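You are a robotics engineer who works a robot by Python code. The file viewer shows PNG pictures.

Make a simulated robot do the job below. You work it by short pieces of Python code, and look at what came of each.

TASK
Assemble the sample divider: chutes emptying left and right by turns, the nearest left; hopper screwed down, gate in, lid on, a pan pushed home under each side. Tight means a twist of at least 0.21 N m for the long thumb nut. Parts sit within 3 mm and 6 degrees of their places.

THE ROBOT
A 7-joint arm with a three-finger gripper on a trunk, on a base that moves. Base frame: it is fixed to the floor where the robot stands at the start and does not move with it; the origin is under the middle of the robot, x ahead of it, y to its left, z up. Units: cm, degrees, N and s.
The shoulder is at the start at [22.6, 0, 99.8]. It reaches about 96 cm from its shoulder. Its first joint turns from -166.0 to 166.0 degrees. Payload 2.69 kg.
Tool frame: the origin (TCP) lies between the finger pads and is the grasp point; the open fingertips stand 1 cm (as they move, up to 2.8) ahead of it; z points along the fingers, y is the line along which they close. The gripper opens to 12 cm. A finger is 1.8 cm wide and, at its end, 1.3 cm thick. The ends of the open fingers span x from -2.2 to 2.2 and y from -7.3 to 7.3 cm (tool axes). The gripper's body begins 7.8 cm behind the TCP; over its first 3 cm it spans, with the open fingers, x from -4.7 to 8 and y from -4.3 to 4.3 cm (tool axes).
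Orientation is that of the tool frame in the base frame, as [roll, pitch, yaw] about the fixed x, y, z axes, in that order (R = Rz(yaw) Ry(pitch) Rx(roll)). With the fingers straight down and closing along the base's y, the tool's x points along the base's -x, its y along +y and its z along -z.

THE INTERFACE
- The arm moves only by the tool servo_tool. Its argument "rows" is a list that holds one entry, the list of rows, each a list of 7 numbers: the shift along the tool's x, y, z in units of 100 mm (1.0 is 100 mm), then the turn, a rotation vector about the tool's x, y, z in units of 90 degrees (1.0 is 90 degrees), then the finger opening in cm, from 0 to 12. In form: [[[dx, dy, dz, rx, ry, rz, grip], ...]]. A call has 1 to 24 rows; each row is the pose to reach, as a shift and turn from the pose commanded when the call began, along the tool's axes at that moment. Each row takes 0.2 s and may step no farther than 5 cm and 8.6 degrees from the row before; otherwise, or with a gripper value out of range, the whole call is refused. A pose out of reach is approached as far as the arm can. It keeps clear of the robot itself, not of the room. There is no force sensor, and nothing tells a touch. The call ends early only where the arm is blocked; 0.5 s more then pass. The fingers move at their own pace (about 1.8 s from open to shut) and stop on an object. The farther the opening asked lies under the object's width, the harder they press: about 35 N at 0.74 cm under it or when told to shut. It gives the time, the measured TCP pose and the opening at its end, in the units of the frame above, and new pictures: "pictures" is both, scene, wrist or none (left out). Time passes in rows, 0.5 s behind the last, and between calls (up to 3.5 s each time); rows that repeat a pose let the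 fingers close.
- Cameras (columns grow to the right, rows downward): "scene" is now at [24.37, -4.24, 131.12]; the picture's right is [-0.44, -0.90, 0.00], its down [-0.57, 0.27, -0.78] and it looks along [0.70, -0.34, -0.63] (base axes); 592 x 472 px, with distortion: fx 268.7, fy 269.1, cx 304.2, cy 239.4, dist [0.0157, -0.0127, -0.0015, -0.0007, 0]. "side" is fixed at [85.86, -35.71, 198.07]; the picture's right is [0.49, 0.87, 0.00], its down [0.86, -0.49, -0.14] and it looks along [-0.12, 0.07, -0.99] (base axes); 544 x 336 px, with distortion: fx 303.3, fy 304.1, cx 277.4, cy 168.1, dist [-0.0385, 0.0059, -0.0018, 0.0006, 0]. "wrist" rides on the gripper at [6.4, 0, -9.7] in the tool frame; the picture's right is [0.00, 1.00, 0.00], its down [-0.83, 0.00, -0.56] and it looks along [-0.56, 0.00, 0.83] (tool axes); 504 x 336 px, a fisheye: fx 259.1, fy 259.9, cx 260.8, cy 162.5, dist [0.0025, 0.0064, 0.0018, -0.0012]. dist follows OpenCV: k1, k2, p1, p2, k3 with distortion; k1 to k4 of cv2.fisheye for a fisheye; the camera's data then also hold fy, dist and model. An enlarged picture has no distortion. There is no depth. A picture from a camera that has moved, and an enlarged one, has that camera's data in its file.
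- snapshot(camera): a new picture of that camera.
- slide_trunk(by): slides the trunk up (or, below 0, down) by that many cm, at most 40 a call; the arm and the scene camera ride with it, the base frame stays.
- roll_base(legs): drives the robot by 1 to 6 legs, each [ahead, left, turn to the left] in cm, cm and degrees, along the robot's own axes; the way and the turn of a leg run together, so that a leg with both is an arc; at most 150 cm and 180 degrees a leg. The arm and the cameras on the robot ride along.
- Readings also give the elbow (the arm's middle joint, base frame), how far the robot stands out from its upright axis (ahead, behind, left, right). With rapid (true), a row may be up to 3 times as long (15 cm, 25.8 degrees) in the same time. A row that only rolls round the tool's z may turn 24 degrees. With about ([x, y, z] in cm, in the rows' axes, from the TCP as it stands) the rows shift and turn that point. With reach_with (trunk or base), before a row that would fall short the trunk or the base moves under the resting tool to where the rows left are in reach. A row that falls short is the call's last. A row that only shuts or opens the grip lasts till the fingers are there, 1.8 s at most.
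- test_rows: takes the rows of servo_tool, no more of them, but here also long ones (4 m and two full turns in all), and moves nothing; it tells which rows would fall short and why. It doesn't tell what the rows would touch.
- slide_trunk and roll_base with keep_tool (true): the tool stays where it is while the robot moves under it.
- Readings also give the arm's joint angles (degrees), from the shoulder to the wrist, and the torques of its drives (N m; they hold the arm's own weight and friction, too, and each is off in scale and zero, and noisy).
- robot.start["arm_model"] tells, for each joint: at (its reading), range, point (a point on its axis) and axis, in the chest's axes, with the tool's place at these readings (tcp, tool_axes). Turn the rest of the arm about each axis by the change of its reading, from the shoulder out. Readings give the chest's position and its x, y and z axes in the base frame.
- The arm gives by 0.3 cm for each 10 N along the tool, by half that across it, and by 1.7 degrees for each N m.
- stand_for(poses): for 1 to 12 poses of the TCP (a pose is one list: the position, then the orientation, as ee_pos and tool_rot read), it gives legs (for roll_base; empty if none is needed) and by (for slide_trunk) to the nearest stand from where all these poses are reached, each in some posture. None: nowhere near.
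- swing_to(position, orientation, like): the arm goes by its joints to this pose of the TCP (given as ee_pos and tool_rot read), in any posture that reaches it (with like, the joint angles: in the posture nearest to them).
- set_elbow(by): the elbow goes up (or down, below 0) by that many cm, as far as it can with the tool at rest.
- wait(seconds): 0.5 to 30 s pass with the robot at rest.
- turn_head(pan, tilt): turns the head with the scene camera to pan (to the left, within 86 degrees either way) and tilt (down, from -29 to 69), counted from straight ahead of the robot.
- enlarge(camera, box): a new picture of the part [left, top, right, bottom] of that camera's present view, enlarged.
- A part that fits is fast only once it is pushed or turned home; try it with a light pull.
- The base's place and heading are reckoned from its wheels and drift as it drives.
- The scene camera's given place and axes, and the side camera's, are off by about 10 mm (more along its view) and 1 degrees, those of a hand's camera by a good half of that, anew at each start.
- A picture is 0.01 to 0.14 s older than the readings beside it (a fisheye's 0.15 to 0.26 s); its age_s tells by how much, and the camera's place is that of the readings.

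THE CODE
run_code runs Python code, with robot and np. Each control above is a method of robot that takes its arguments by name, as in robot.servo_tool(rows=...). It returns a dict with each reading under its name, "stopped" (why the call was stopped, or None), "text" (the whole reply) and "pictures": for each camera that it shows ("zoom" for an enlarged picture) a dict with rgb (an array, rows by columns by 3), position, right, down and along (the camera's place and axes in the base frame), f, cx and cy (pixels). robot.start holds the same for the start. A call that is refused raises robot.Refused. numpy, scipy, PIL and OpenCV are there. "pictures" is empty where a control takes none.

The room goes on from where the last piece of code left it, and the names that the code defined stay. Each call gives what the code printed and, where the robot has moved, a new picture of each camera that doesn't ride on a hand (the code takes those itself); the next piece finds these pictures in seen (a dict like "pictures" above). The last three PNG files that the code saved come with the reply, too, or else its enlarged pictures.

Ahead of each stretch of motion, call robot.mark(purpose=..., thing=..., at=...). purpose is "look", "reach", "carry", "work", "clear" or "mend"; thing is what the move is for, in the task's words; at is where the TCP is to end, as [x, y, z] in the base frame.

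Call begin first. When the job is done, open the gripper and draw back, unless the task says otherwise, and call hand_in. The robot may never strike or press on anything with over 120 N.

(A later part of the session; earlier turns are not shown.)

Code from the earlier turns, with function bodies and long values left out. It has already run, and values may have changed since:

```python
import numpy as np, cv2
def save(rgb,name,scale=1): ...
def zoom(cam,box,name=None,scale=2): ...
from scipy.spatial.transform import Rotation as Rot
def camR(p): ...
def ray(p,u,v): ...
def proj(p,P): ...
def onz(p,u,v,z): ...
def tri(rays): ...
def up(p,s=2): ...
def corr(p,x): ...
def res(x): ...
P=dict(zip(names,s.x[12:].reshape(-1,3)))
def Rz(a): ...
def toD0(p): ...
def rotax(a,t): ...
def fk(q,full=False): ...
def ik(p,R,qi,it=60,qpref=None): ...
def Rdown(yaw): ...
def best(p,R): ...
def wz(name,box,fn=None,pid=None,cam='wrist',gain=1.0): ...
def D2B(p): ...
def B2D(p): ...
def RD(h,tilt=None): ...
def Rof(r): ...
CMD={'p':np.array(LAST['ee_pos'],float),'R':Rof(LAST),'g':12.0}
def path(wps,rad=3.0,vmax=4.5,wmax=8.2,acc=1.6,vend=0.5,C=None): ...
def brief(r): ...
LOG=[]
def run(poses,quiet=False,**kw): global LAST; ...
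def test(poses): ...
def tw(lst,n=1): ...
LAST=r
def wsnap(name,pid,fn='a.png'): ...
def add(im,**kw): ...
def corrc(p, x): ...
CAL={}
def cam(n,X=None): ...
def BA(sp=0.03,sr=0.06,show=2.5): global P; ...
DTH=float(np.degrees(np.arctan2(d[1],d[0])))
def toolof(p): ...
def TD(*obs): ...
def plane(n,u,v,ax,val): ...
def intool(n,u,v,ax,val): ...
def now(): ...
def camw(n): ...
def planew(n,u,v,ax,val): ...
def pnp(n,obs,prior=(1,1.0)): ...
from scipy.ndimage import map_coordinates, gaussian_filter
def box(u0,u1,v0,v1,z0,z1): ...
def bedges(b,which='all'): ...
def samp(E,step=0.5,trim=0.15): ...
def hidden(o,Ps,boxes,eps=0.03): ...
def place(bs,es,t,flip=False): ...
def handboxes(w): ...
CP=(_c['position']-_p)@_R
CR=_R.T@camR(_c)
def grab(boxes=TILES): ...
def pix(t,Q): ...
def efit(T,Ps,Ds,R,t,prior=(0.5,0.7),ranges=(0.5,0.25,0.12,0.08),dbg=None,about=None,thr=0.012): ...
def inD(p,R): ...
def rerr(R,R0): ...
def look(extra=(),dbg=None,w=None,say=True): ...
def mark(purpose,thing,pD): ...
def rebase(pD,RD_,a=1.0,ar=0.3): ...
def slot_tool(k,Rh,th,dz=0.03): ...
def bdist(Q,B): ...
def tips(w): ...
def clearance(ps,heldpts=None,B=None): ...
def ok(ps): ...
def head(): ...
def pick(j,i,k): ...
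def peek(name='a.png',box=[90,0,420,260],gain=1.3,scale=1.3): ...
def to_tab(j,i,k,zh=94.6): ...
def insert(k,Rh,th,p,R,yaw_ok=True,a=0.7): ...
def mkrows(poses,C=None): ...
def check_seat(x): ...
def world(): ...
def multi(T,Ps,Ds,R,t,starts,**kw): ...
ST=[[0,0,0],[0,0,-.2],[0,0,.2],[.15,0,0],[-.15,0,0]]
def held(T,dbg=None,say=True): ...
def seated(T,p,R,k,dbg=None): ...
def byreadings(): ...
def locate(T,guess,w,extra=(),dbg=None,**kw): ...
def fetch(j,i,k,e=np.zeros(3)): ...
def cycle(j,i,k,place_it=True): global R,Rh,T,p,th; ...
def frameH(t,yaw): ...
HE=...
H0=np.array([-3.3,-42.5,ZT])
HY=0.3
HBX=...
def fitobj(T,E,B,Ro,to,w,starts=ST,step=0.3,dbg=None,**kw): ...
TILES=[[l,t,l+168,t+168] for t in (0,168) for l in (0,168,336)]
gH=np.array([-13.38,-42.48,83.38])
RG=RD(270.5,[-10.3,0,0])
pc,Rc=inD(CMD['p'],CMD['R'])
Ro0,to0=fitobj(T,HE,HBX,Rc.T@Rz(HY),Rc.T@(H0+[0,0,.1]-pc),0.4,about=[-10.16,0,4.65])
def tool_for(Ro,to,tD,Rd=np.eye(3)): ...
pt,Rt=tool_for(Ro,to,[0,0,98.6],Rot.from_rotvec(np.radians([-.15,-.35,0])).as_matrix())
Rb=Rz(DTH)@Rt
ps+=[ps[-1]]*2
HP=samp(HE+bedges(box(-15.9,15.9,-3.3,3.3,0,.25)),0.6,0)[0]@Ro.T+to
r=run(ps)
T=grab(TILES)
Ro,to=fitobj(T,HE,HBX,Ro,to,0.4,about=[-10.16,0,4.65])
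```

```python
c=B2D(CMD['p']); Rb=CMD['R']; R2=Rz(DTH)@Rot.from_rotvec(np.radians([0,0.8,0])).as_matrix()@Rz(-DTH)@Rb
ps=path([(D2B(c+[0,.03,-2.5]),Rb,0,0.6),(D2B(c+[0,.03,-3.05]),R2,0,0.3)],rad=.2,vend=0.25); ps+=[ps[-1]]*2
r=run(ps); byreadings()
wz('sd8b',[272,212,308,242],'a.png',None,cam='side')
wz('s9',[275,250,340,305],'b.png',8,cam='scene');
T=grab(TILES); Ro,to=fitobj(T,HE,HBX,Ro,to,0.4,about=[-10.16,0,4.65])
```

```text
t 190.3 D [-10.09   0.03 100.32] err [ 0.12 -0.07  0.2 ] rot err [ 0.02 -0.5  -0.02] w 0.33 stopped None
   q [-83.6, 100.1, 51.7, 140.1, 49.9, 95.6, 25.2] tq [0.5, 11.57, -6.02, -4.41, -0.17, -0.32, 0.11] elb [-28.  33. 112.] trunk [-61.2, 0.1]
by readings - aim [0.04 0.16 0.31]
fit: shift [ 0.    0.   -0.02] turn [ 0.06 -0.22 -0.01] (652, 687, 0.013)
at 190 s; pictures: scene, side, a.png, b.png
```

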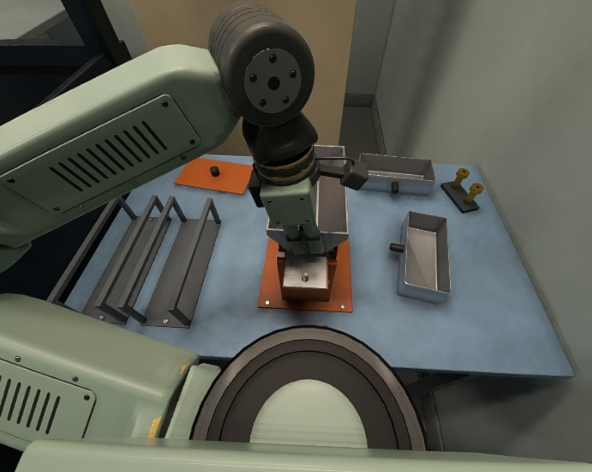

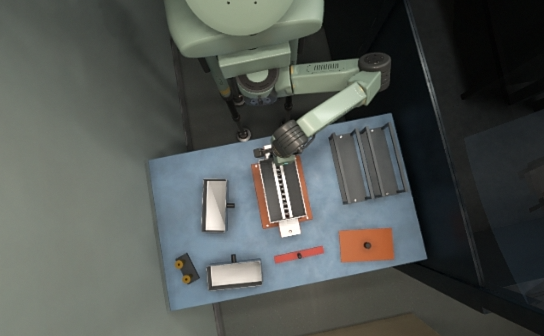

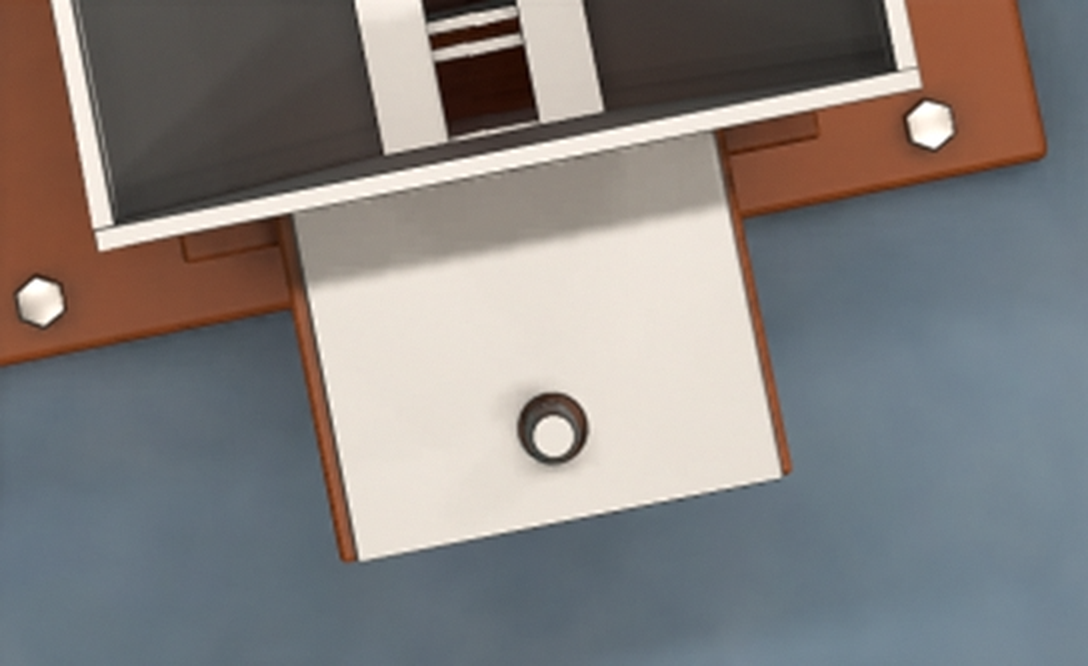

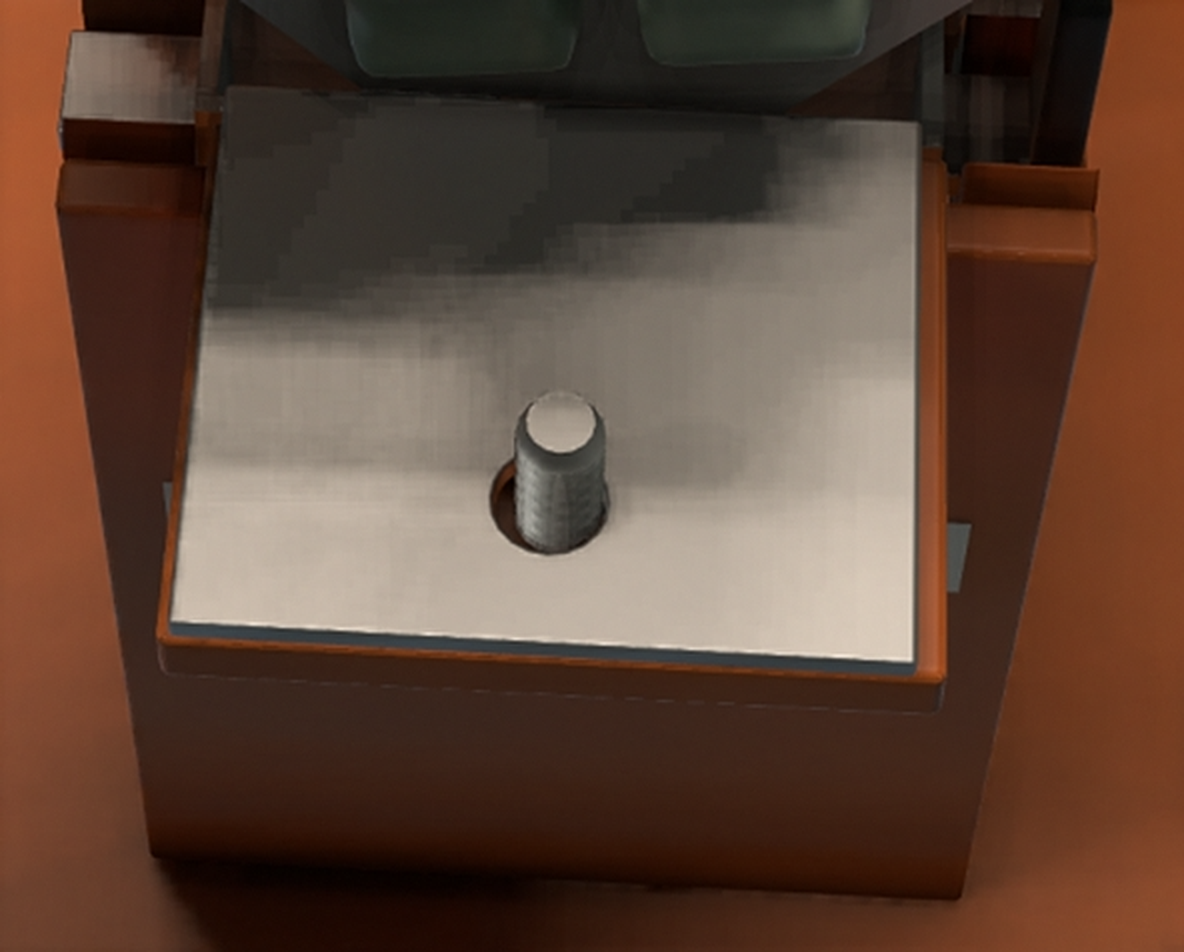

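```python
c=B2D(CMD['p']); Rb=CMD['R']; mark('clear','hopper',c+[0,1,6.6])
ps=[(CMD['p'],Rb,3.2)]; ps+=path([(D2B(c+[0,0.9,6.6]),Rb,3.6,2.6)],C=dict(p=CMD['p'],R=Rb,g=3.2))
r=run(ps)
ZH=95.57
HW=[b+[0,0,ZH] for b in HBX]+[box(-15.9,15.9,-3.3,3.3,ZH,ZH+.25),box(-10.3,10.3,-4,4,ZH+2.2,ZH+2.3)]
N1=B2D(P['nut1']);N2=B2D(P['nut2']); print(N1,N2)
print('head dia',plane('s1_n',735,420,2,85.42),plane('s1_n',924,455,2,85.42),'head bottom',plane('s1_n',699,470,0,19.46),'shank foot',plane('s1_n',600,676,0,19.46),plane('s1_n',700,708,0,19.46))
print('block',TD(('s1_n',612,811),('sd_nut',220,136)),TD(('s1_n',856,759),('sd_nut',106,202)))
for N in (N1,N2):
    ps=path([(D2B([0,-18,107]),RD(320,[-4,0,0]),5),(D2B(N+[0,0,6]),RD(378),5),(D2B(N+[0,0,.5]),RD(378),5),(D2B(N+[0,0,5.5]),RD(378),5)]); test(ps)
```

```text
t 192.2 D [ -9.98   0.83 106.69] err [ 0.23 -0.17 -0.03] rot err [ 0.02 -0.01 -0.  ] w 3.67 stopped None
   q [-82.7, 104.1, 44.7, 131.6, 42.9, 101.8, 26.4] tq [-0.07, 11.92, -6.45, -5.67, -0.25, -0.2, 0.05] elb [-28.  33. 115.] trunk [-61.2, 0.1]
[ 19.47 -42.52  85.41] [ 25.21 -40.68  85.39]
head dia [ 19.78 -41.07  85.42] [ 19.1  -43.94  85.42] head bottom [ 19.46 -40.8   84.6 ] shank foot [ 19.46 -41.55  79.88] [ 19.46 -43.65  79.21]
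block (array([ 16.29, -40.83,  79.72]), array([0.05, 0.05])) (array([ 17.96, -45.66,  79.59]), array([0.02, 0.02]))
every row is in reach
every row is in reach
at 192 s; pictures: scene, side
```

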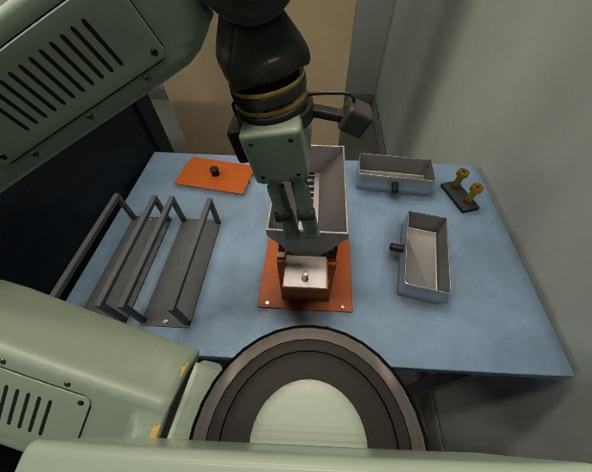

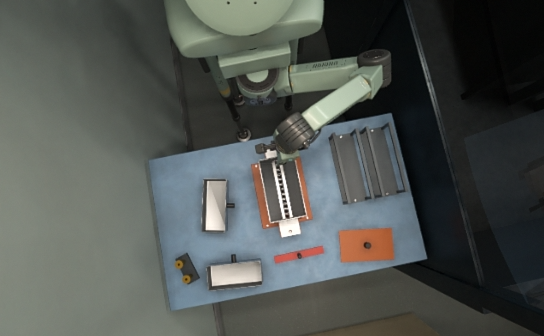

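```python
CHP=np.array(LAST['chest position']); CHR=np.array(LAST['chest axes']).T
def simarm(ps,q,C=None):
    C=C or CMD; q=np.array(q,float); out=[]; prev=(C['p'],C['R'])
    for p,R,g in ps:
        for a in (.25,.5,.75,1):
            pp=prev[0]+a*(p-prev[0]); RR=Rot.from_rotvec(a*Rot.from_matrix(R@prev[1].T).as_rotvec()).as_matrix()@prev[1]
            pc=CHR.T@(pp-CHP); Rc=CHR.T@RR
            for _ in range(3):
                p1,R1,pts,axs=fk(q,True); e=np.r_[pc-p1,30*Rot.from_matrix(Rc@R1.T).as_rotvec()]
                J=np.vstack([np.cross(axs,p1-pts).T,30*axs.T]); q=q+np.degrees(J.T@np.linalg.solve(J@J.T+0.3*np.eye(6),e))
        out.append(q.copy()); prev=(p,R)
    return out
def armpts(q):
    p1,R1,pts,axs=fk(q,True); f=lambda a:B2D(CHP+CHR@a)
    S,E,W=f(pts[1]),f(pts[3]),f(pts[5]); ax=(CHR@axs[3])@Rz(DTH); F0=f(pts[4]); U0=f(pts[2]); ua=(CHR@axs[2])@Rz(DTH); fa=(CHR@axs[4])@Rz(DTH)
    L=[(S+ua*t,5.2) for t in np.linspace(6,33,10)]+[(E+ax*t,5.0) for t in (-3,0,3)]+[(W-fa*t,4.5) for t in np.linspace(0,33,12)]
    return L,E
def armclear(qs,B):
    return [round(float(min(bdist(c[None],B)-r for c,r in armpts(q)[0])),1) for q in qs]
OBST=[box(-10.3,10.3,-6,6,79,102.25),box(-16,16,-3.5,3.5,79,97.5)]
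i0=[i for i,(c,r) in enumerate(LOG) if abs(r['time_s']-175.8)<.06][0]; C0,r0=LOG[i0]
ps=path([(D2B([2,-14,102.5]),RD(215,[-3,0,0]),3),(D2B([-13.46,-40.75,93.75]),RG,3),(D2B([-13.46,-41.55,89.25]),RG,3,2.5)],rad=[6,2],C=C0)
print('replay',simarm(ps,r0['joint angles'],C0)[-1],LOG[i0+1][1]['joint angles'])
ps=path([(D2B([0,-18,107]),RD(320,[-4,0,0]),5),(D2B(N1+[-2,2,14]),RD(370),5),(D2B(N1+[0,0,5]),RD(378),5)],rad=[6,4])
qs=simarm(ps,LAST['joint angles']); print(armclear(qs,OBST)); print(qs[-1]); print([np.round(armpts(q)[1]).tolist() for q in qs[::2]])
```

```text
replay [  3.52 136.77 106.32 118.71  53.3   48.74 -15.21] [0.3, 104.9, 85.1, 118.1, 79.2, 78.6, -28.9]
[13.9, 13.9, 13.9, 13.9, 14.0, 14.0, 14.0, 13.9, 13.6, 13.1, 12.6, 11.8, 10.8, 9.1, 7.7, 6.8, 6.4]
[ 19.4  114.37 127.53  48.08  46.83  82.11 -73.28]
[[-27.0, 32.0, 116.0], [-25.0, 29.0, 121.0], [-22.0, 23.0, 127.0], [-19.0, 16.0, 132.0], [-15.0, 8.0, 133.0], [-9.0, 1.0, 130.0], [-5.0, -8.0, 125.0], [-4.0, -13.0, 119.0], [-3.0, -14.0, 116.0]]
at 192 s; pictures: none, as the robot has not moved
```

```python
mark('reach','thumb nut 1',N1+[0,0,.6])
ps=path([(D2B([2,-19,107.5]),RD(325,[-4,0,0]),5),(D2B(N1+[-1,1,19]),RD(375),5),(D2B(N1+[0,0,13]),RD(378),5)],rad=[6,3]); print(len(ps)); ok(ps)
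r=run(ps); print(armclear([r['joint angles']],OBST))
```

```text
17
t 196.0 D [ 19.48 -42.61  98.03] err [ 0.01 -0.09 -0.38] rot err [ 0.13  0.25 -0.11] w 4.92 stopped None
   q [19.2, 108.0, 96.2, 37.5, 74.0, 100.7, -74.4] tq [-0.84, 24.3, -6.11, -2.11, -0.05, -0.08, 0.02] elb [ -2. -15. 114.] trunk [-61.2, 0.1]
[4.1]
at 196 s; pictures: scene, side
```

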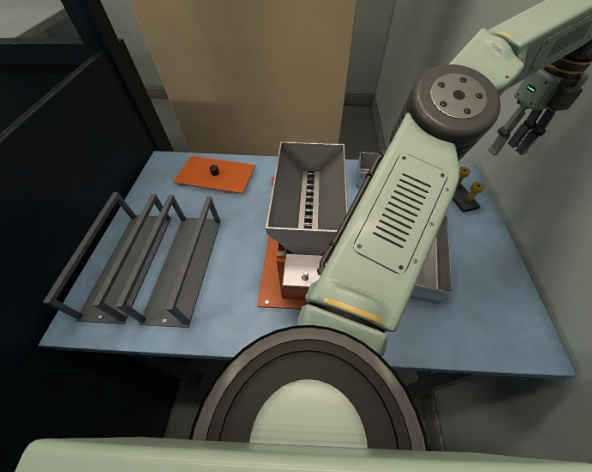

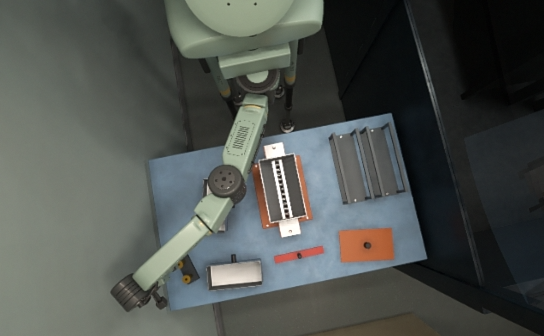

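```python
r=robot.set_elbow(by=5); LAST=r; brief(r); print(r['text'].split('\n')[0]); print(armclear([r['joint angles']],OBST))
ps=path([(D2B(N1+[0,0,4.2]),RD(378),5,2.6)]); ps+=[ps[-1]]*2
r=run(ps); print(armclear([r['joint angles']],OBST)); byreadings()
wz('w9',[170,40,350,220],'a.png',9,gain=1.3);
```

```text
t 197.6 D [ 19.43 -42.81  98.16] err [-0.04 -0.28 -0.25] rot err [ 0.    0.32 -0.21] w 4.92 stopped None
   q [26.5, 120.2, 141.4, 37.5, 32.4, 89.5, -65.9] tq [-0.68, 24.37, -3.87, -6.83, 0.09, -0.04, -0.04] elb [ -6. -17. 119.] trunk [-61.2, 0.1]
time_s: 197.6
[9.2]
t 199.1 D [ 19.42 -42.56  89.4 ] err [-0.05 -0.03 -0.21] rot err [ 0.03  0.22 -0.21] w 4.92 stopped None
   q [19.1, 113.0, 126.3, 47.9, 48.3, 82.0, -73.3] tq [-0.66, 24.83, -5.33, -5.77, -0.12, -0.04, 0.11] elb [ -3. -15. 116.] trunk [-61.2, 0.1]
[5.9]
by readings - aim [-0.23  0.11 -0.16]
at 199 s; pictures: scene, side, a.png
```

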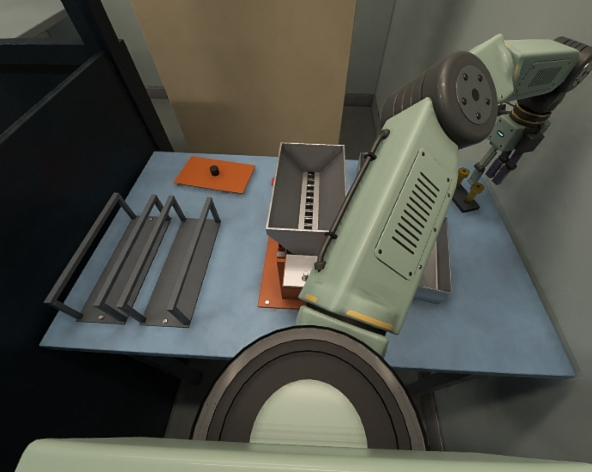

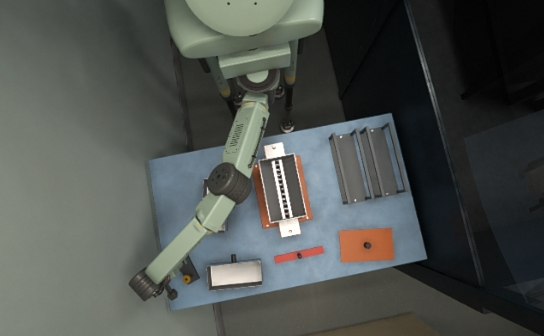

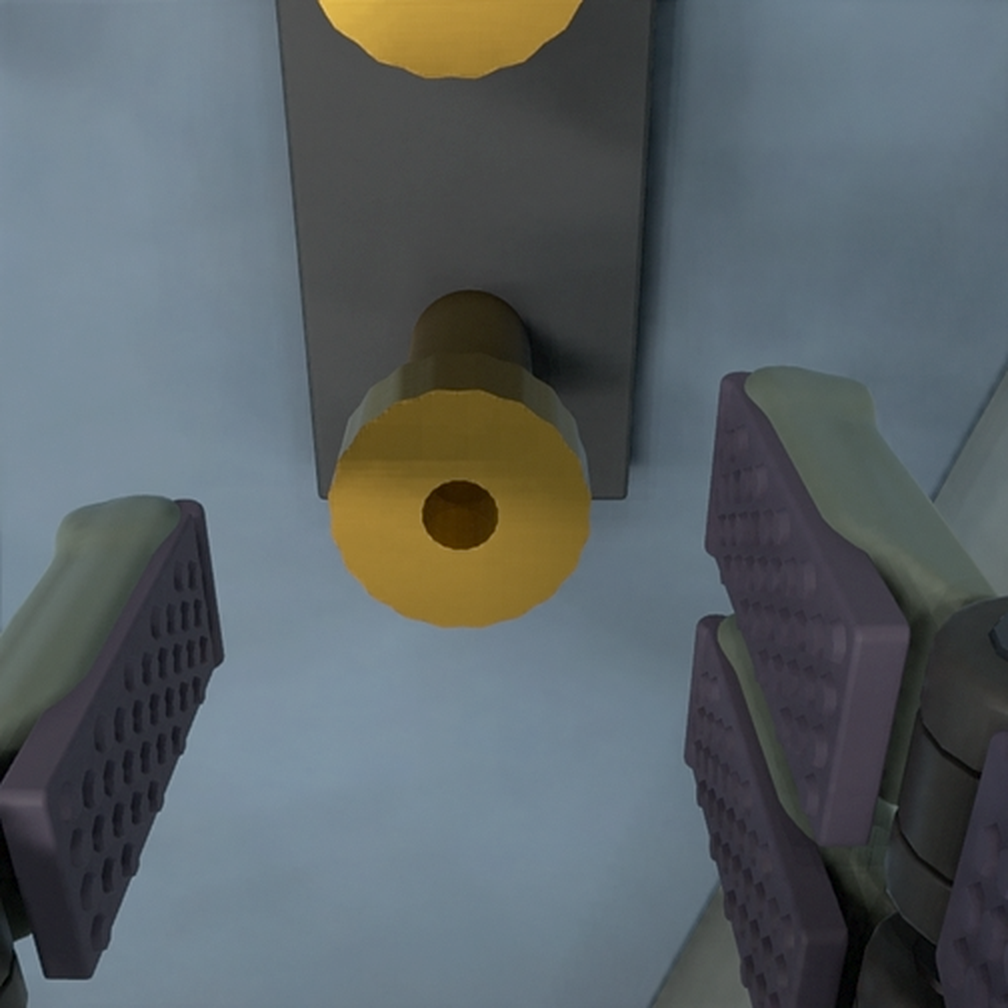

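```python
def circle(r,z,a0=0,a1=360,n=36,c=(0,0)):
    a=np.radians(np.linspace(a0,a1,n,endpoint=False)); return np.c_[c[0]+r*np.cos(a),c[1]+r*np.sin(a),np.full(n,z)],np.c_[-np.sin(a),np.cos(a),np.zeros(n)]
NL=5.75
def nutmodel(oc,rh=1.49,rs=0.85,hh=1.2):
    """origin: middle of the head's top; oc: camera in the nut's frame"""
    az=np.degrees(np.arctan2(oc[1],oc[0])); parts=[circle(rh,0,n=60),circle(0.43,0,n=24),circle(rh,-hh,az-70,az+70,20),circle(rs,-NL,az-75,az+75,24)]
    for s_ in (-1,1):
        a=np.radians(az+s_*84); z=np.linspace(-NL+.1,-NL+1.2,8); parts.append((np.c_[np.full(8,rs*np.cos(a)),np.full(8,rs*np.sin(a)),z],np.tile([0,0,1.],(8,1))))
    return np.vstack([p[0] for p in parts]),np.vstack([p[1] for p in parts])
def fitround(model,to,w,boxes=[[190,50,330,210]],Ro=np.diag([1,-1,-1.]),dbg=None,prior=(0.4,1.0),mask=True):
    T=grab(boxes); Ps,Ds=model((CP-to)@Ro)
    k=~hidden(CP,Ps@Ro.T+to,handboxes(w),0) if mask else np.ones(len(Ps),bool)
    Rn,tn,x,info=multi(T,Ps[k],Ds[k],CR.T@Ro,CR.T@(to-CP),ST,prior=prior,ranges=(.4,.2,.1,.06),about=[0,0,0],thr=0.005)
    if dbg: efit(T,Ps[k],Ds[k],Rn,tn,ranges=(0.06,),dbg=dbg,thr=0.005,prior=(.01,.01))
    print('fit: at',CR@tn+CP,'turn',x[3:],info); return CR@Rn,CR@tn+CP
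pc,Rc=inD(CMD['p'],CMD['R'])
Rn_,tn_=fitround(nutmodel,Rc.T@(N1-pc),4.9,dbg='a.png'); print(pc+Rc@tn_)
print(intool('w9',460,515,2,4.05),intool('w9',329,505,2,4.05),intool('w9',591,505,2,4.05))
```

```text
fit: at [-0.05  0.    4.03] turn [ 0.04 -0.67  0.  ] (142, 144, 0.007)
[ 19.42 -42.54  85.57]
[-0.05  0.01  4.05] [ 0.06 -1.48  4.05] [0.08 1.5  4.05]
at 199 s; pictures: a.png
```

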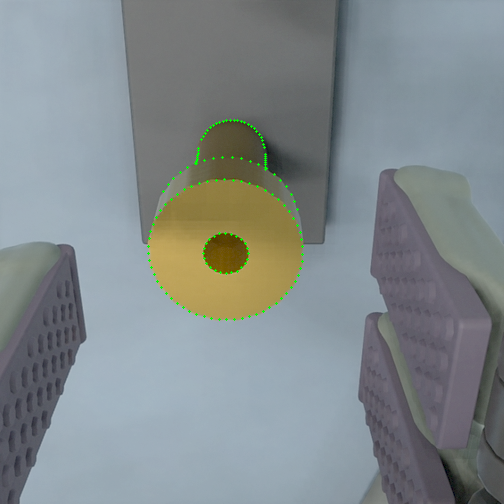

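```python
def grip_nut(tn_,hd):
    pc,Rc=inD(CMD['p'],CMD['R']); g=pc+Rc@(tn_-[0,0.12,0.6])
    ps=path([(D2B(g),RD(hd),4.0,1.5)]); ps+=[ps[-1],(ps[-1][0],RD(hd),0.0)]
    r=run(ps); print(armclear([r['joint angles']],OBST)); assert 2.5<r['width']<3.1; return g
g=grip_nut(tn_,378)
mark('carry','thumb nut 1',[14.5,0,103.5])
ps=path([(D2B(g+[0,0,5]),RD(378),0,1.6),(D2B([18,-33,106]),RD(400),0),(D2B([14.8,-3,107.3]),RD(462),0),(D2B([14.5,0,104.9]),RD(465),0,1.5)],rad=[1.5,7,1.5]); ps+=[ps[-1]]*2
NP=np.array([[0,0,z] for z in np.linspace(.6,6.35,10)]); print(len(ps),clearance(ps,NP,OBST)); ok(ps)
r=run(ps); print(armclear([r['joint angles']],OBST)); byreadings()
wz('w10',[170,40,350,220],'a.png',10,gain=1.3);
```

```text
t 200.8 D [ 19.27 -42.57  85.85] err [-0.11 -0.15 -0.32] rot err [ 0.45  0.25 -0.21] w 2.79 stopped None
   q [17.0, 108.8, 120.9, 50.2, 55.5, 80.7, -76.1] tq [-0.47, 24.59, -6.22, -4.59, 0.02, 0.12, 0.02] elb [ -2. -14. 113.] trunk [-61.2, 0.1]
[4.2]
21 [9.0, 9.0, 9.0, 9.0, 9.0, 9.0, 9.0, 9.0, 9.0, 9.0, 9.0, 9.0, 8.8, 6.0, 3.9, 3.3, 2.6, 1.7, 1.1, 1.1, 1.1]
t 205.1 D [ 14.63  -0.12 104.72] err [ 0.13 -0.12 -0.18] rot err [ 0.36  0.2  -0.11] w 2.79 stopped None
   q [-52.8, 117.6, 78.0, 92.7, 61.6, 99.7, -149.5] tq [0.17, 16.82, -9.19, -4.5, -0.01, 0.1, 0.11] elb [-13.  23. 121.] trunk [-61.2, 0.1]
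[11.8]
by readings - aim [-0.02 -0.02 -0.  ]
at 205 s; pictures: scene, side, a.png
```

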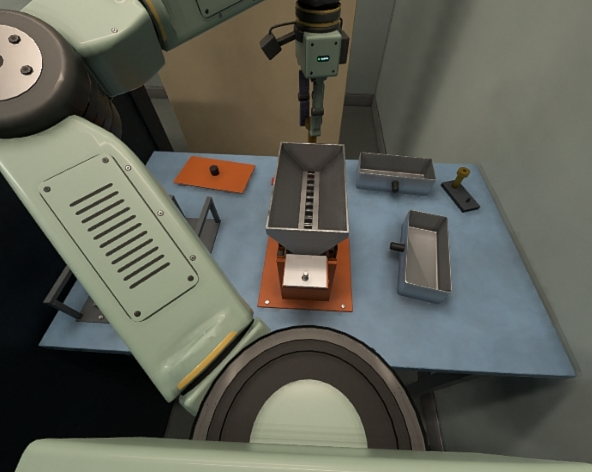

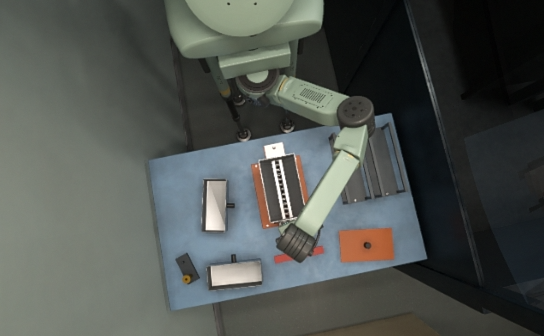

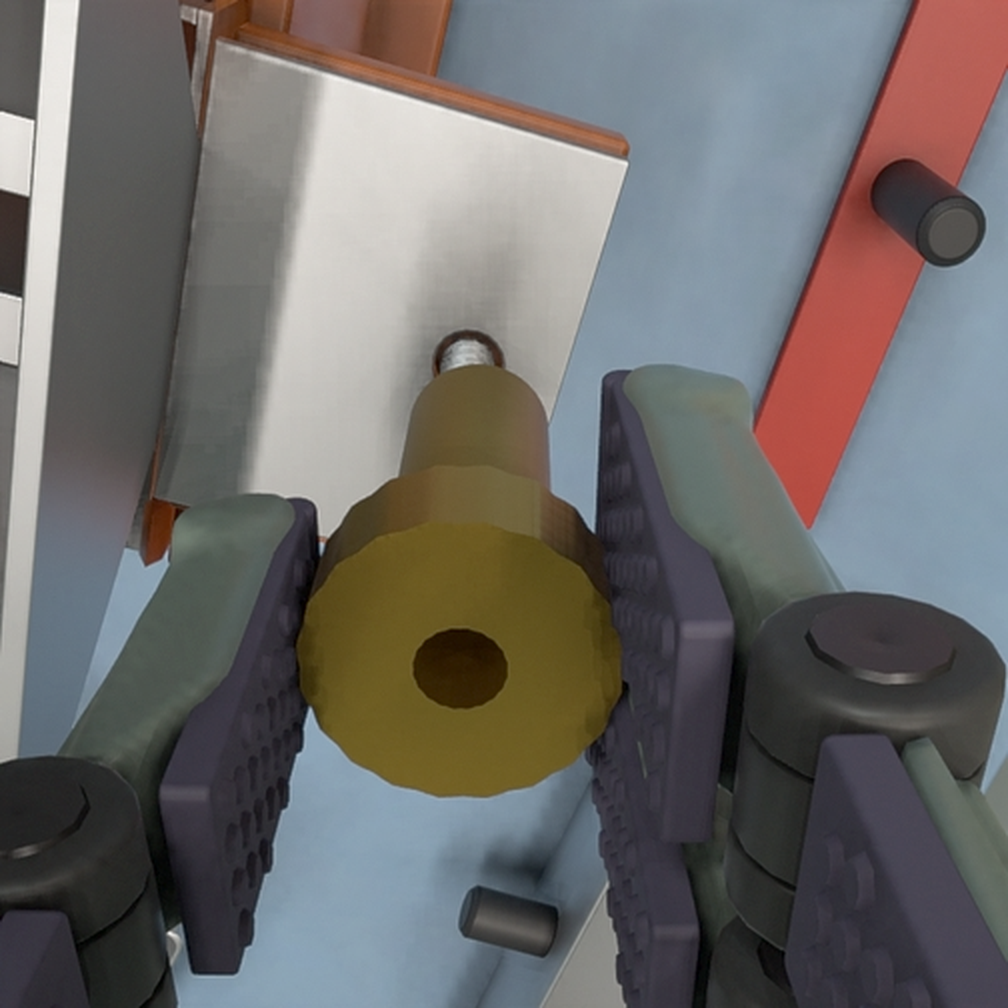

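```python
def fitfixed(c,E,B,Ro,to,step=0.3,**kw):
    """object pose in the divider frame from an enlarged picture of a fixed or head camera (c: calibrated, scale 1)"""
    c=dict(c); c['g']=gaussian_filter(np.sqrt(c['rgb'].astype(np.float32)/255),(0.8,0.8,0)); o=B2D(c['position']); Rc=Rz(-DTH)@camR(c)
    Ps,Ds=samp(E,step); k=~hidden((o-to)@Ro,Ps,B) if B else np.ones(len(Ps),bool)
    kw.setdefault('ranges',(.4,.2,.12)); kw.setdefault('thr',0.008)
    Rn,tn,x,info=efit([c],Ps[k],Ds[k],Rc.T@Ro,Rc.T@(to-o),**kw); return Rc@Rn,Rc@tn+o,info
def ext(camn,boxx):
    z=robot.enlarge(camera=camn,box=boxx)['pictures']['zoom']; c=corrc(z,CAL[camn])
    return corrc(c,CAL[('scene',2)]) if camn=='scene' else c
for cn,bx in (('side',[245,138,325,242]),('scene',[255,135,360,300])):
    Rr,tt,info=fitfixed(ext(cn,bx),HE,HBX,np.eye(3),np.array([0,0,ZH]),prior=(np.array([.3,.3,.01]),np.array([.01,.01,1])),about=[0,0,0]); print(cn,tt,rerr(Rr,np.eye(3)),info)
Rn_,tn_=fitround(nutmodel,np.array([0,.12,.6]),2.8,dbg='a.png',prior=(.4,2)); print('nut foot in tool',tn_+Rn_@[0,0,-NL])
HOP=(Rz(-0.2),np.array([0.03,0.05,ZH]))
T=grab(TILES); pc,Rc=inD(CMD['p'],CMD['R'])
Ro,to=fitobj(T,HE,HBX,Rc.T@HOP[0],Rc.T@(HOP[1]-pc),2.8,about=[14.5,0,0])
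print('far hole in tool',to+Ro@[14.5,0,.25],'by aim',pc+Rc@(to+Ro@[14.5,0,.25]),rerr(Rc@Ro,HOP[0]))
print('hole by hand',intool('w10',468,364,2,9.05),'stud',intool('w10',467,364,2,9.05))
```

```text
side [-0.04  0.02 95.58] [-0.    0.   -0.04] (854, 930, 0.027)
scene [ 0.15  0.05 95.6 ] [ 0.    0.   -0.09] (814, 854, 0.028)
fit: at [0.05 0.1  0.6 ] turn [-0.86 -0.39 -0.09] (127, 127, 0.007)
nut foot in tool [0.09 0.19 6.35]
fit: shift [-0.05  0.01  0.21] turn [-0.33 -0.12  0.21] (652, 765, 0.012)
far hole in tool [ 0.02 -0.02  8.88] by aim [14.48  0.01 96.02] [-0.33 -0.12  0.21]
hole by hand [-0.01 -0.02  9.05] stud [-0.01 -0.03  9.05]
at 205 s; pictures: a.png
```

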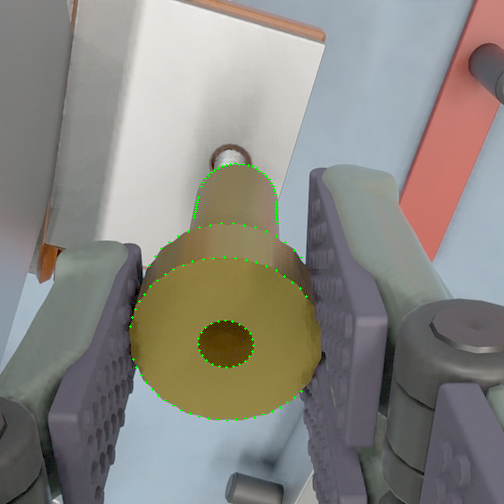

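```python
def force(r,r0):
    """rough force (N) and twist (N m) on the tool from the change of the drive torques"""
    q=np.array(r['joint angles']); p1,R1,pts,axs=fk(q,True); J=np.vstack([np.cross(axs,(p1-pts)/100).T,axs.T])
    dt=np.array(r['joint torques'])-r0['joint torques']; W=1/np.array([.6,.7,.5,.5,.12,.12,.06])
    A=J.T*W[:,None]; f=np.linalg.solve(A.T@A+np.diag([.002]*3+[2,2,1]),A.T@(dt*W))
    return -(CHR@f[:3])@Rz(DTH),round(float(dt[6]),2)
R0_=LAST; pc,Rc=inD(CMD['p'],CMD['R']); d=Rc@np.array([-0.06,-0.19,0]); top=pc+d
ps=path([(D2B(top+[0,0,-.4]),CMD['R'],0,.5),(D2B(top+[0,0,-1.45]),CMD['R'],0,.35)],rad=.1,vend=.25); ps+=[ps[-1]]*2
r=run(ps); byreadings(); print(force(r,R0_))
def nutstate(stud=14.5):
    Rn_,tn_=fitround(nutmodel,np.array([0,.12,.6]),2.8,prior=(.4,2)); T=grab(TILES); pc,Rc=inD(CMD['p'],CMD['R'])
    Ro,to=fitobj(T,HE,HBX,Rc.T@HOP[0],Rc.T@(HOP[1]-pc),2.8,about=[stud,0,0])
    f=Ro.T@(tn_+Rn_@[0,0,-NL]-to)-[stud,0,.25]; print('nut foot over the hole',f,'tilt',rerr(Ro.T@Rn_,np.eye(3))[:2] if 0 else (Ro.T@Rn_[:,2])[:2]*57.3); return f,tn_
f,tn_=nutstate(); peek(box=[170,40,350,220],scale=1.5)
```

```text
t 206.4 D [ 14.5   -0.35 103.33] err [ 0.17 -0.25 -0.12] rot err [ 0.36  0.2  -0.11] w 2.79 stopped None
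   q [-52.7, 116.1, 78.2, 94.3, 63.0, 99.0, -150.6] tq [-0.69, 16.15, -10.08, -4.09, 0.09, -0.22, 0.04] elb [-12.  22. 120.] trunk [-61.2, 0.1]
by readings - aim [ 0.05 -0.05  0.05]
(array([ 2.27, -0.91,  0.4 ]), -0.07)
fit: at [0.05 0.11 0.6 ] turn [-0.64 -0.8  -0.08] (127, 127, 0.008)
fit: shift [-0.11  0.08  0.11] turn [-0.45 -0.23  0.29] (598, 754, 0.012)
nut foot over the hole [ 0.05 -0.04  1.17] tilt [-0.2  -1.39]
at 206 s; pictures: scene, side, a.png
```

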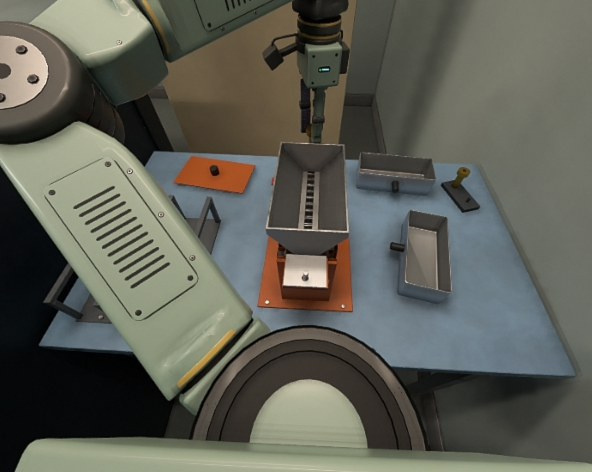

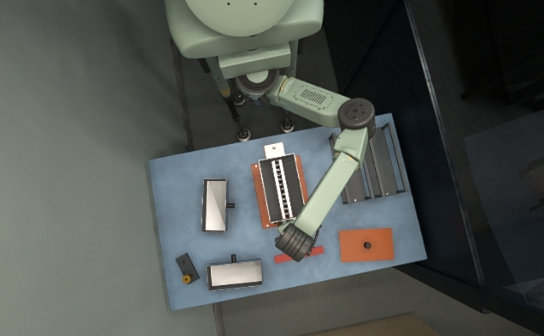

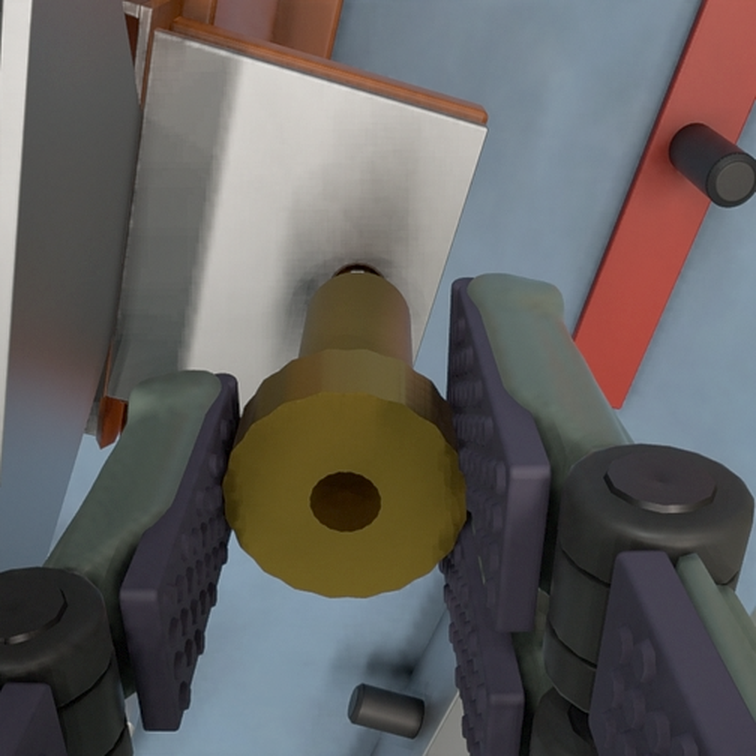

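```python
R1_=LAST; c=B2D(CMD['p'])
ps=path([(D2B(c+[0,0,-.75]),CMD['R'],0,.3)],vend=.25); ps+=[ps[-1]]*2
r=run(ps); byreadings(); print(force(r,R1_)); f,tn_=nutstate(); peek(box=[170,40,350,220],scale=1.2)
```

```text
t 207.5 D [ 14.64  -0.24 102.68] err [ 0.31 -0.13 -0.02] rot err [ 0.55  0.25 -0.01] w 2.79 stopped None
   q [-52.8, 115.7, 78.8, 95.0, 63.4, 98.4, -150.8] tq [1.28, 15.79, -10.59, -3.6, -0.38, -0.8, 0.09] elb [-12.  23. 120.] trunk [-61.2, 0.1]
by readings - aim [ 0.06 -0.07  0.01]
(array([-1.01,  3.64,  0.49]), 0.05)
fit: at [0.06 0.12 0.62] turn [-0.05  0.05  0.01] (126, 127, 0.008)
fit: shift [-0.09 -0.02  0.14] turn [-0.5  -0.4   0.18] (562, 752, 0.014)
nut foot over the hole [ 0.   -0.01  0.37] tilt [ 0.33 -0.48]
at 208 s; pictures: scene, side, a.png
```

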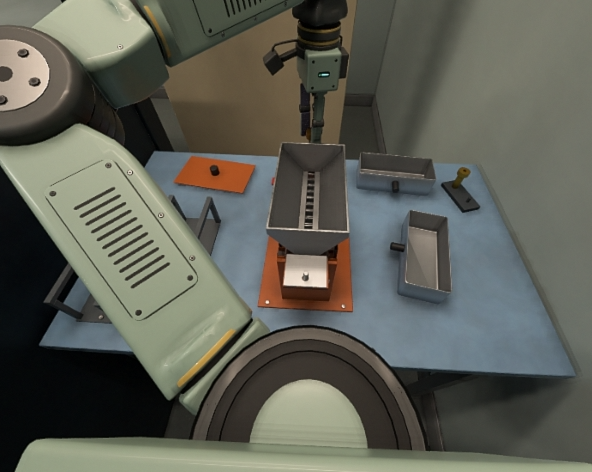

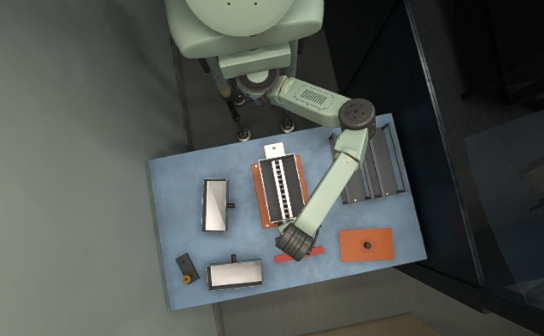

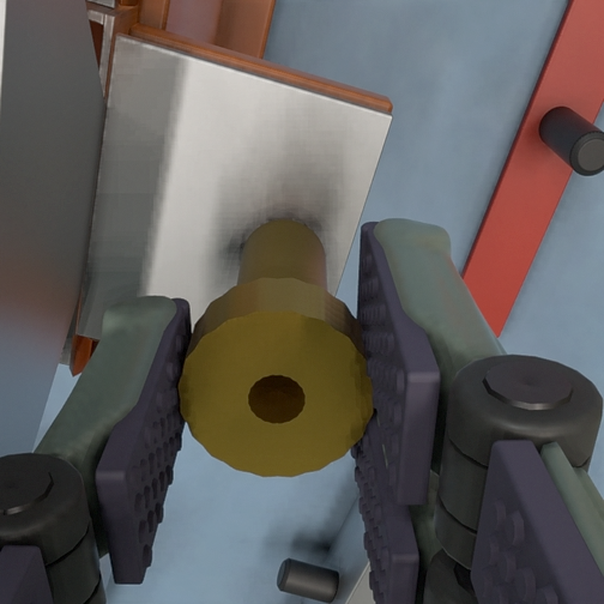

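```python
def screw(deg,dz=0.0,step=20.0,grip=0.0,ab=(-0.02,0.10,0.0),hold=1):
    """turn about the nut's axis; deg>0 is clockwise from above; dz is down"""
    global LAST
    n=int(np.ceil(abs(deg)/step)); rows=[]
    if dz: rows.append([0,0,dz/10,0,0,0,grip])
    rows+=[[0,0,dz/10,0,0,deg*(i+1)/n/90,grip] for i in range(n)]; rows+=[rows[-1]]*hold
    r=robot.servo_tool(rows=[rows],about=list(ab)); LAST=r
    a=np.array(ab); piv=CMD['p']+CMD['R']@(a+[0,0,dz]); Rn=CMD['R']@Rz(deg); CMD.update(p=piv-Rn@a,R=Rn,g=grip)
    LOG.append((dict(CMD),{k:v for k,v in r.items() if k!='pictures'})); brief(r)
    if r['stopped'] or 'short' in r['text']: print(r['text'])
    return r
mark('work','thumb nut 1',B2D(CMD['p'])+[0,0,-.3])
r=screw(120,0.15); print(force(r,R1_)); f,tn_=nutstate(); peek(box=[170,40,350,220],scale=1.2)
```

```text
t 209.4 D [ 14.57  -0.17 102.59] err [ 0.09 -0.16  0.04] rot err [ 0.44  0.09 -0.21] w 2.79 stopped None
   q [-51.0, 108.1, 72.5, 95.2, 70.0, 105.2, -33.7] tq [1.56, 16.48, -10.17, -2.52, -0.22, -0.38, 0.1] elb [-10.  23. 116.] trunk [-61.2, 0.1]
(array([1.42, 4.21, 0.99]), 0.06)
fit: at [0.06 0.12 0.6 ] turn [-0.67 -0.8  -0.  ] (119, 127, 0.007)
fit: shift [0.13 0.12 0.22] turn [-3.23  0.5  -0.34] (235, 271, 0.032)
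nut foot over the hole [-0.1  -0.36  0.14] tilt [-1.1  -2.37]
at 209 s; pictures: scene, side, a.png
```

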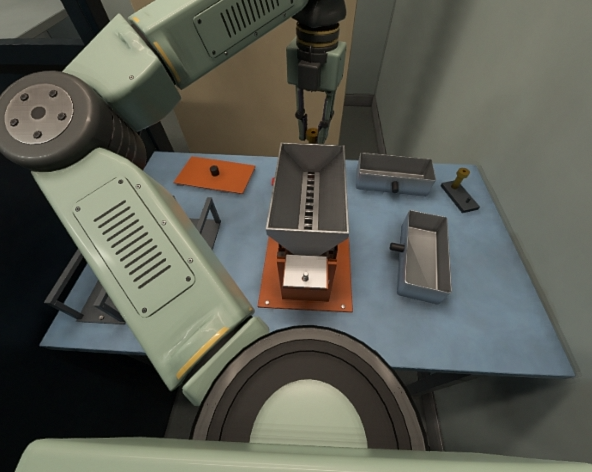

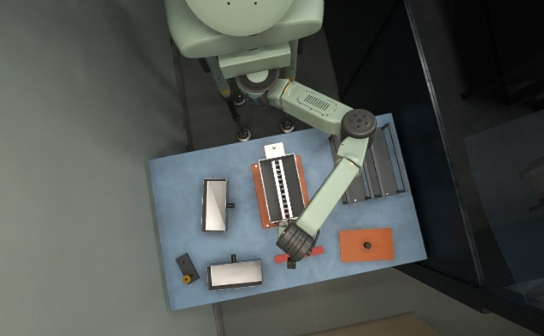

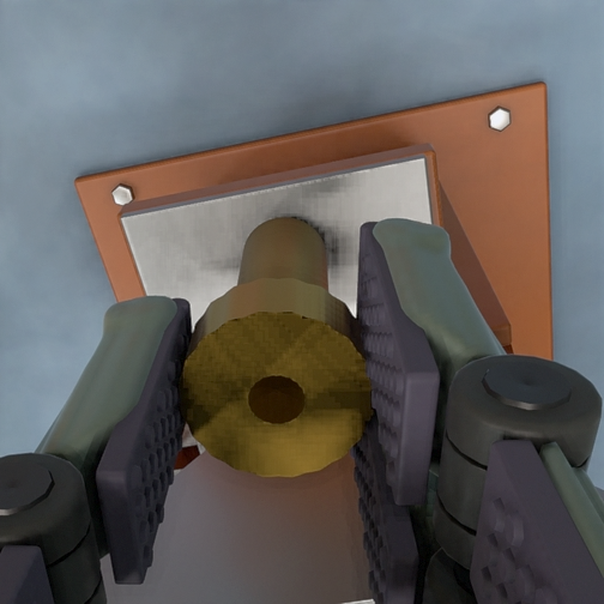

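```python
R2_=LAST
r=screw(100,0.2); print(force(r,R2_)); f,tn_=nutstate(); peek(box=[170,40,350,220],scale=1.2)
```

```text
t 211.2 D [ 14.71  -0.23 102.41] err [ 0.19 -0.07  0.06] rot err [ 0.4  -0.08 -0.11] w 2.79 stopped None
   q [-50.5, 106.9, 71.6, 95.2, 71.2, 106.1, 65.7] tq [1.64, 14.52, -8.3, -1.53, -0.42, -0.45, 0.09] elb [-10.  24. 115.] trunk [-61.2, 0.1]
(array([1.24, 0.35, 6.01]), -0.01)
fit: at [0.05 0.12 0.61] turn [ 0.23 -0.79  0.02] (126, 127, 0.008)
fit: shift [-0.17 -0.19 -0.09] turn [-1.25  0.11  0.03] (483, 817, 0.015)
nut foot over the hole [ 0.02 -0.06  0.27] tilt [ 0.03 -0.43]
at 211 s; pictures: scene, side, a.png
```

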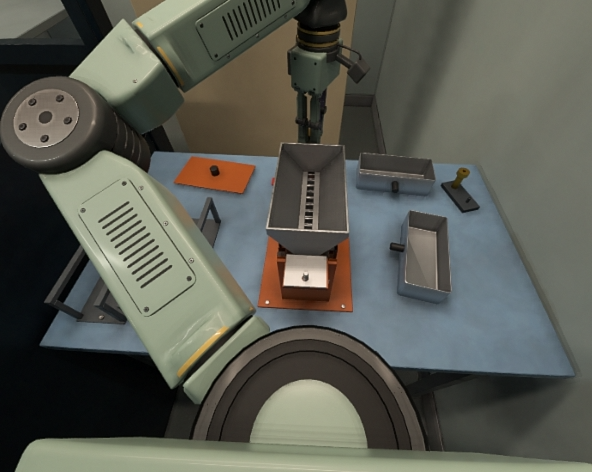

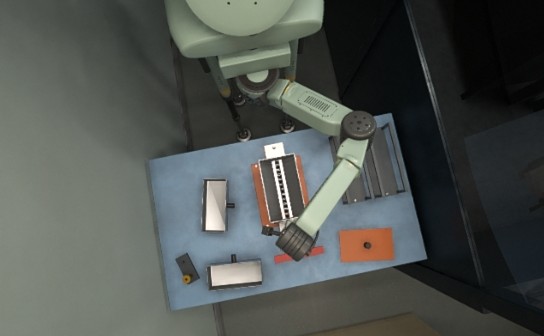

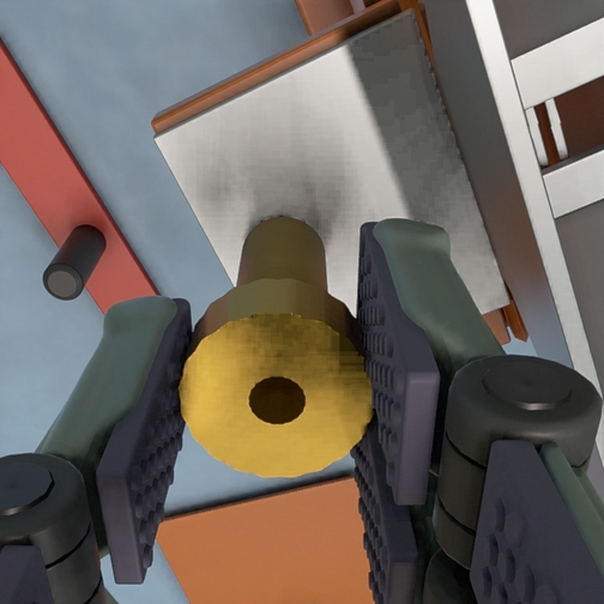

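```python
R3_=LAST
r=screw(98,0.0,step=14,grip=2.45); print(force(r,R2_)); f,tn_=nutstate(); peek(box=[170,40,350,220],scale=1.2)
```

```text
t 212.9 D [ 14.48  -0.29 102.51] err [ 0.11 -0.11  0.16] rot err [ 0.5   0.03 -0.01] w 2.79 stopped None
   q [-50.1, 106.1, 70.8, 95.2, 71.7, 107.3, 163.3] tq [2.57, 15.82, -9.24, -1.83, -0.48, -0.66, 0.11] elb [-10.  24. 115.] trunk [-61.2, 0.1]
(array([0.01, 2.06, 2.91]), 0.01)
fit: at [0.06 0.13 0.59] turn [ 0.34 -0.38  0.05] (127, 127, 0.009)
fit: shift [-0.21 -0.04 -0.15] turn [ 0.75  0.26 -3.45] (465, 872, 0.014)
nut foot over the hole [0.   0.01 0.34] tilt [0.22 0.84]
at 213 s; pictures: scene, side, a.png
```

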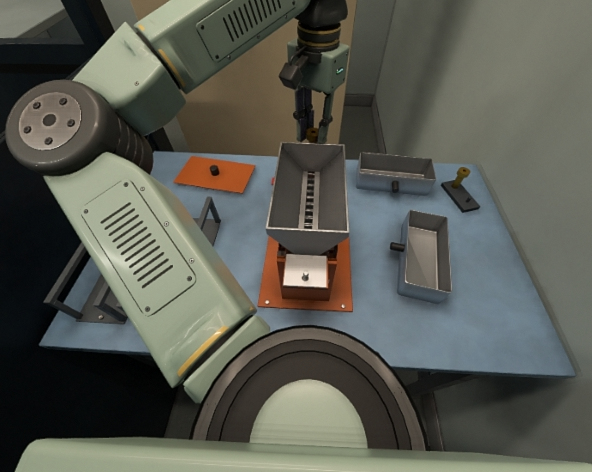

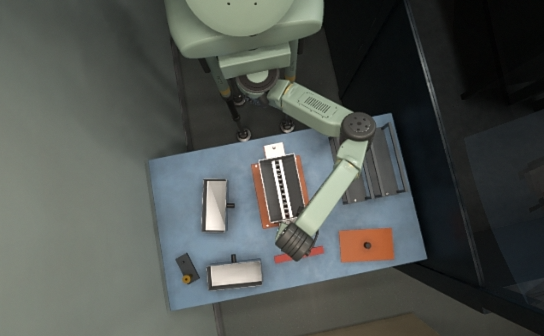

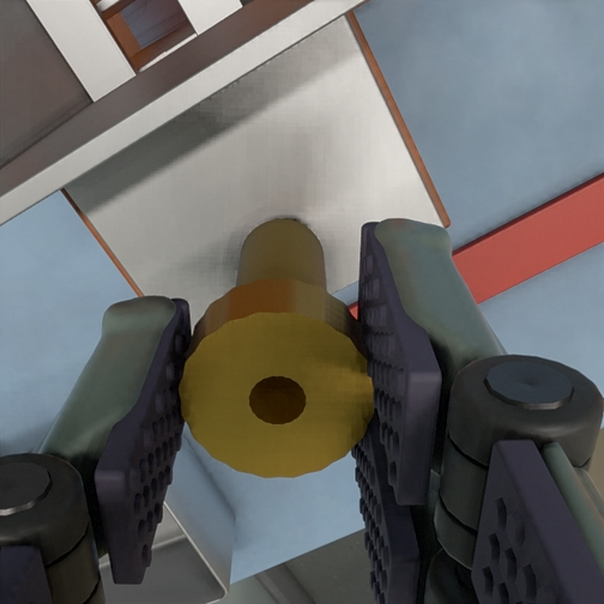

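```python
def regrip(back,dz=0.0,grip=2.45,ab=(-0.02,0.10,0.0)):
    global LAST
    n=int(np.ceil(back/23.5)); o=3.9
    rows=[[0,0,0,0,0,0,o],[0,0,-.14,0,0,0,o],[0,0,-.27,0,0,0,o]]+[[0,0,-.27,0,0,-back*(i+1)/n/90,o] for i in range(n)]
    rows+=[[0,0,-.14,0,0,-back/90,o],[0,0,dz/10-.03,0,0,-back/90,o],[0,0,dz/10,0,0,-back/90,o],[0,0,dz/10,0,0,-back/90,o],[0,0,dz/10,0,0,-back/90,grip]]
    t=robot.test_rows(rows=[rows])['text']; assert 'every row' in t,t
    r=robot.servo_tool(rows=[rows],about=list(ab)); LAST=r
    a=np.array(ab); piv=CMD['p']+CMD['R']@(a+[0,0,dz]); Rn=CMD['R']@Rz(-back); CMD.update(p=piv-Rn@a,R=Rn,g=grip)
    LOG.append((dict(CMD),{k:v for k,v in r.items() if k!='pictures'})); brief(r)
    if r['stopped'] or 'short' in r['text']: print(r['text'])
    return r
wz('sn_a',[298,118,330,148],'a.png',8,cam='scene',gain=1.3)
r=regrip(326); R4_=r
f,tn_=nutstate()
wz('sn_b',[298,118,330,148],'b.png',8,cam='scene',gain=1.3);
```

```text
t 218.6 D [ 14.54  -0.35 102.27] err [ 0.21 -0.23 -0.08] rot err [ 0.18  0.08 -0.01] w 2.79 stopped None
   q [-53.5, 117.7, 80.8, 95.3, 61.5, 95.8, -157.8] tq [-0.01, 15.73, -8.8, -2.7, -0.55, 0.38, 0.07] elb [-13.  23. 121.] trunk [-61.2, 0.1]
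fit: at [0.13 0.1  0.41] turn [-0.09 -0.38 -0.02] (127, 127, 0.007)
fit: shift [-0.15  0.05  0.08] turn [-0.33 -0.34  0.19] (609, 835, 0.011)
nut foot over the hole [-0.01  0.02  0.29] tilt [ 0.4  -0.72]
at 219 s; pictures: scene, side, a.png, b.png
```

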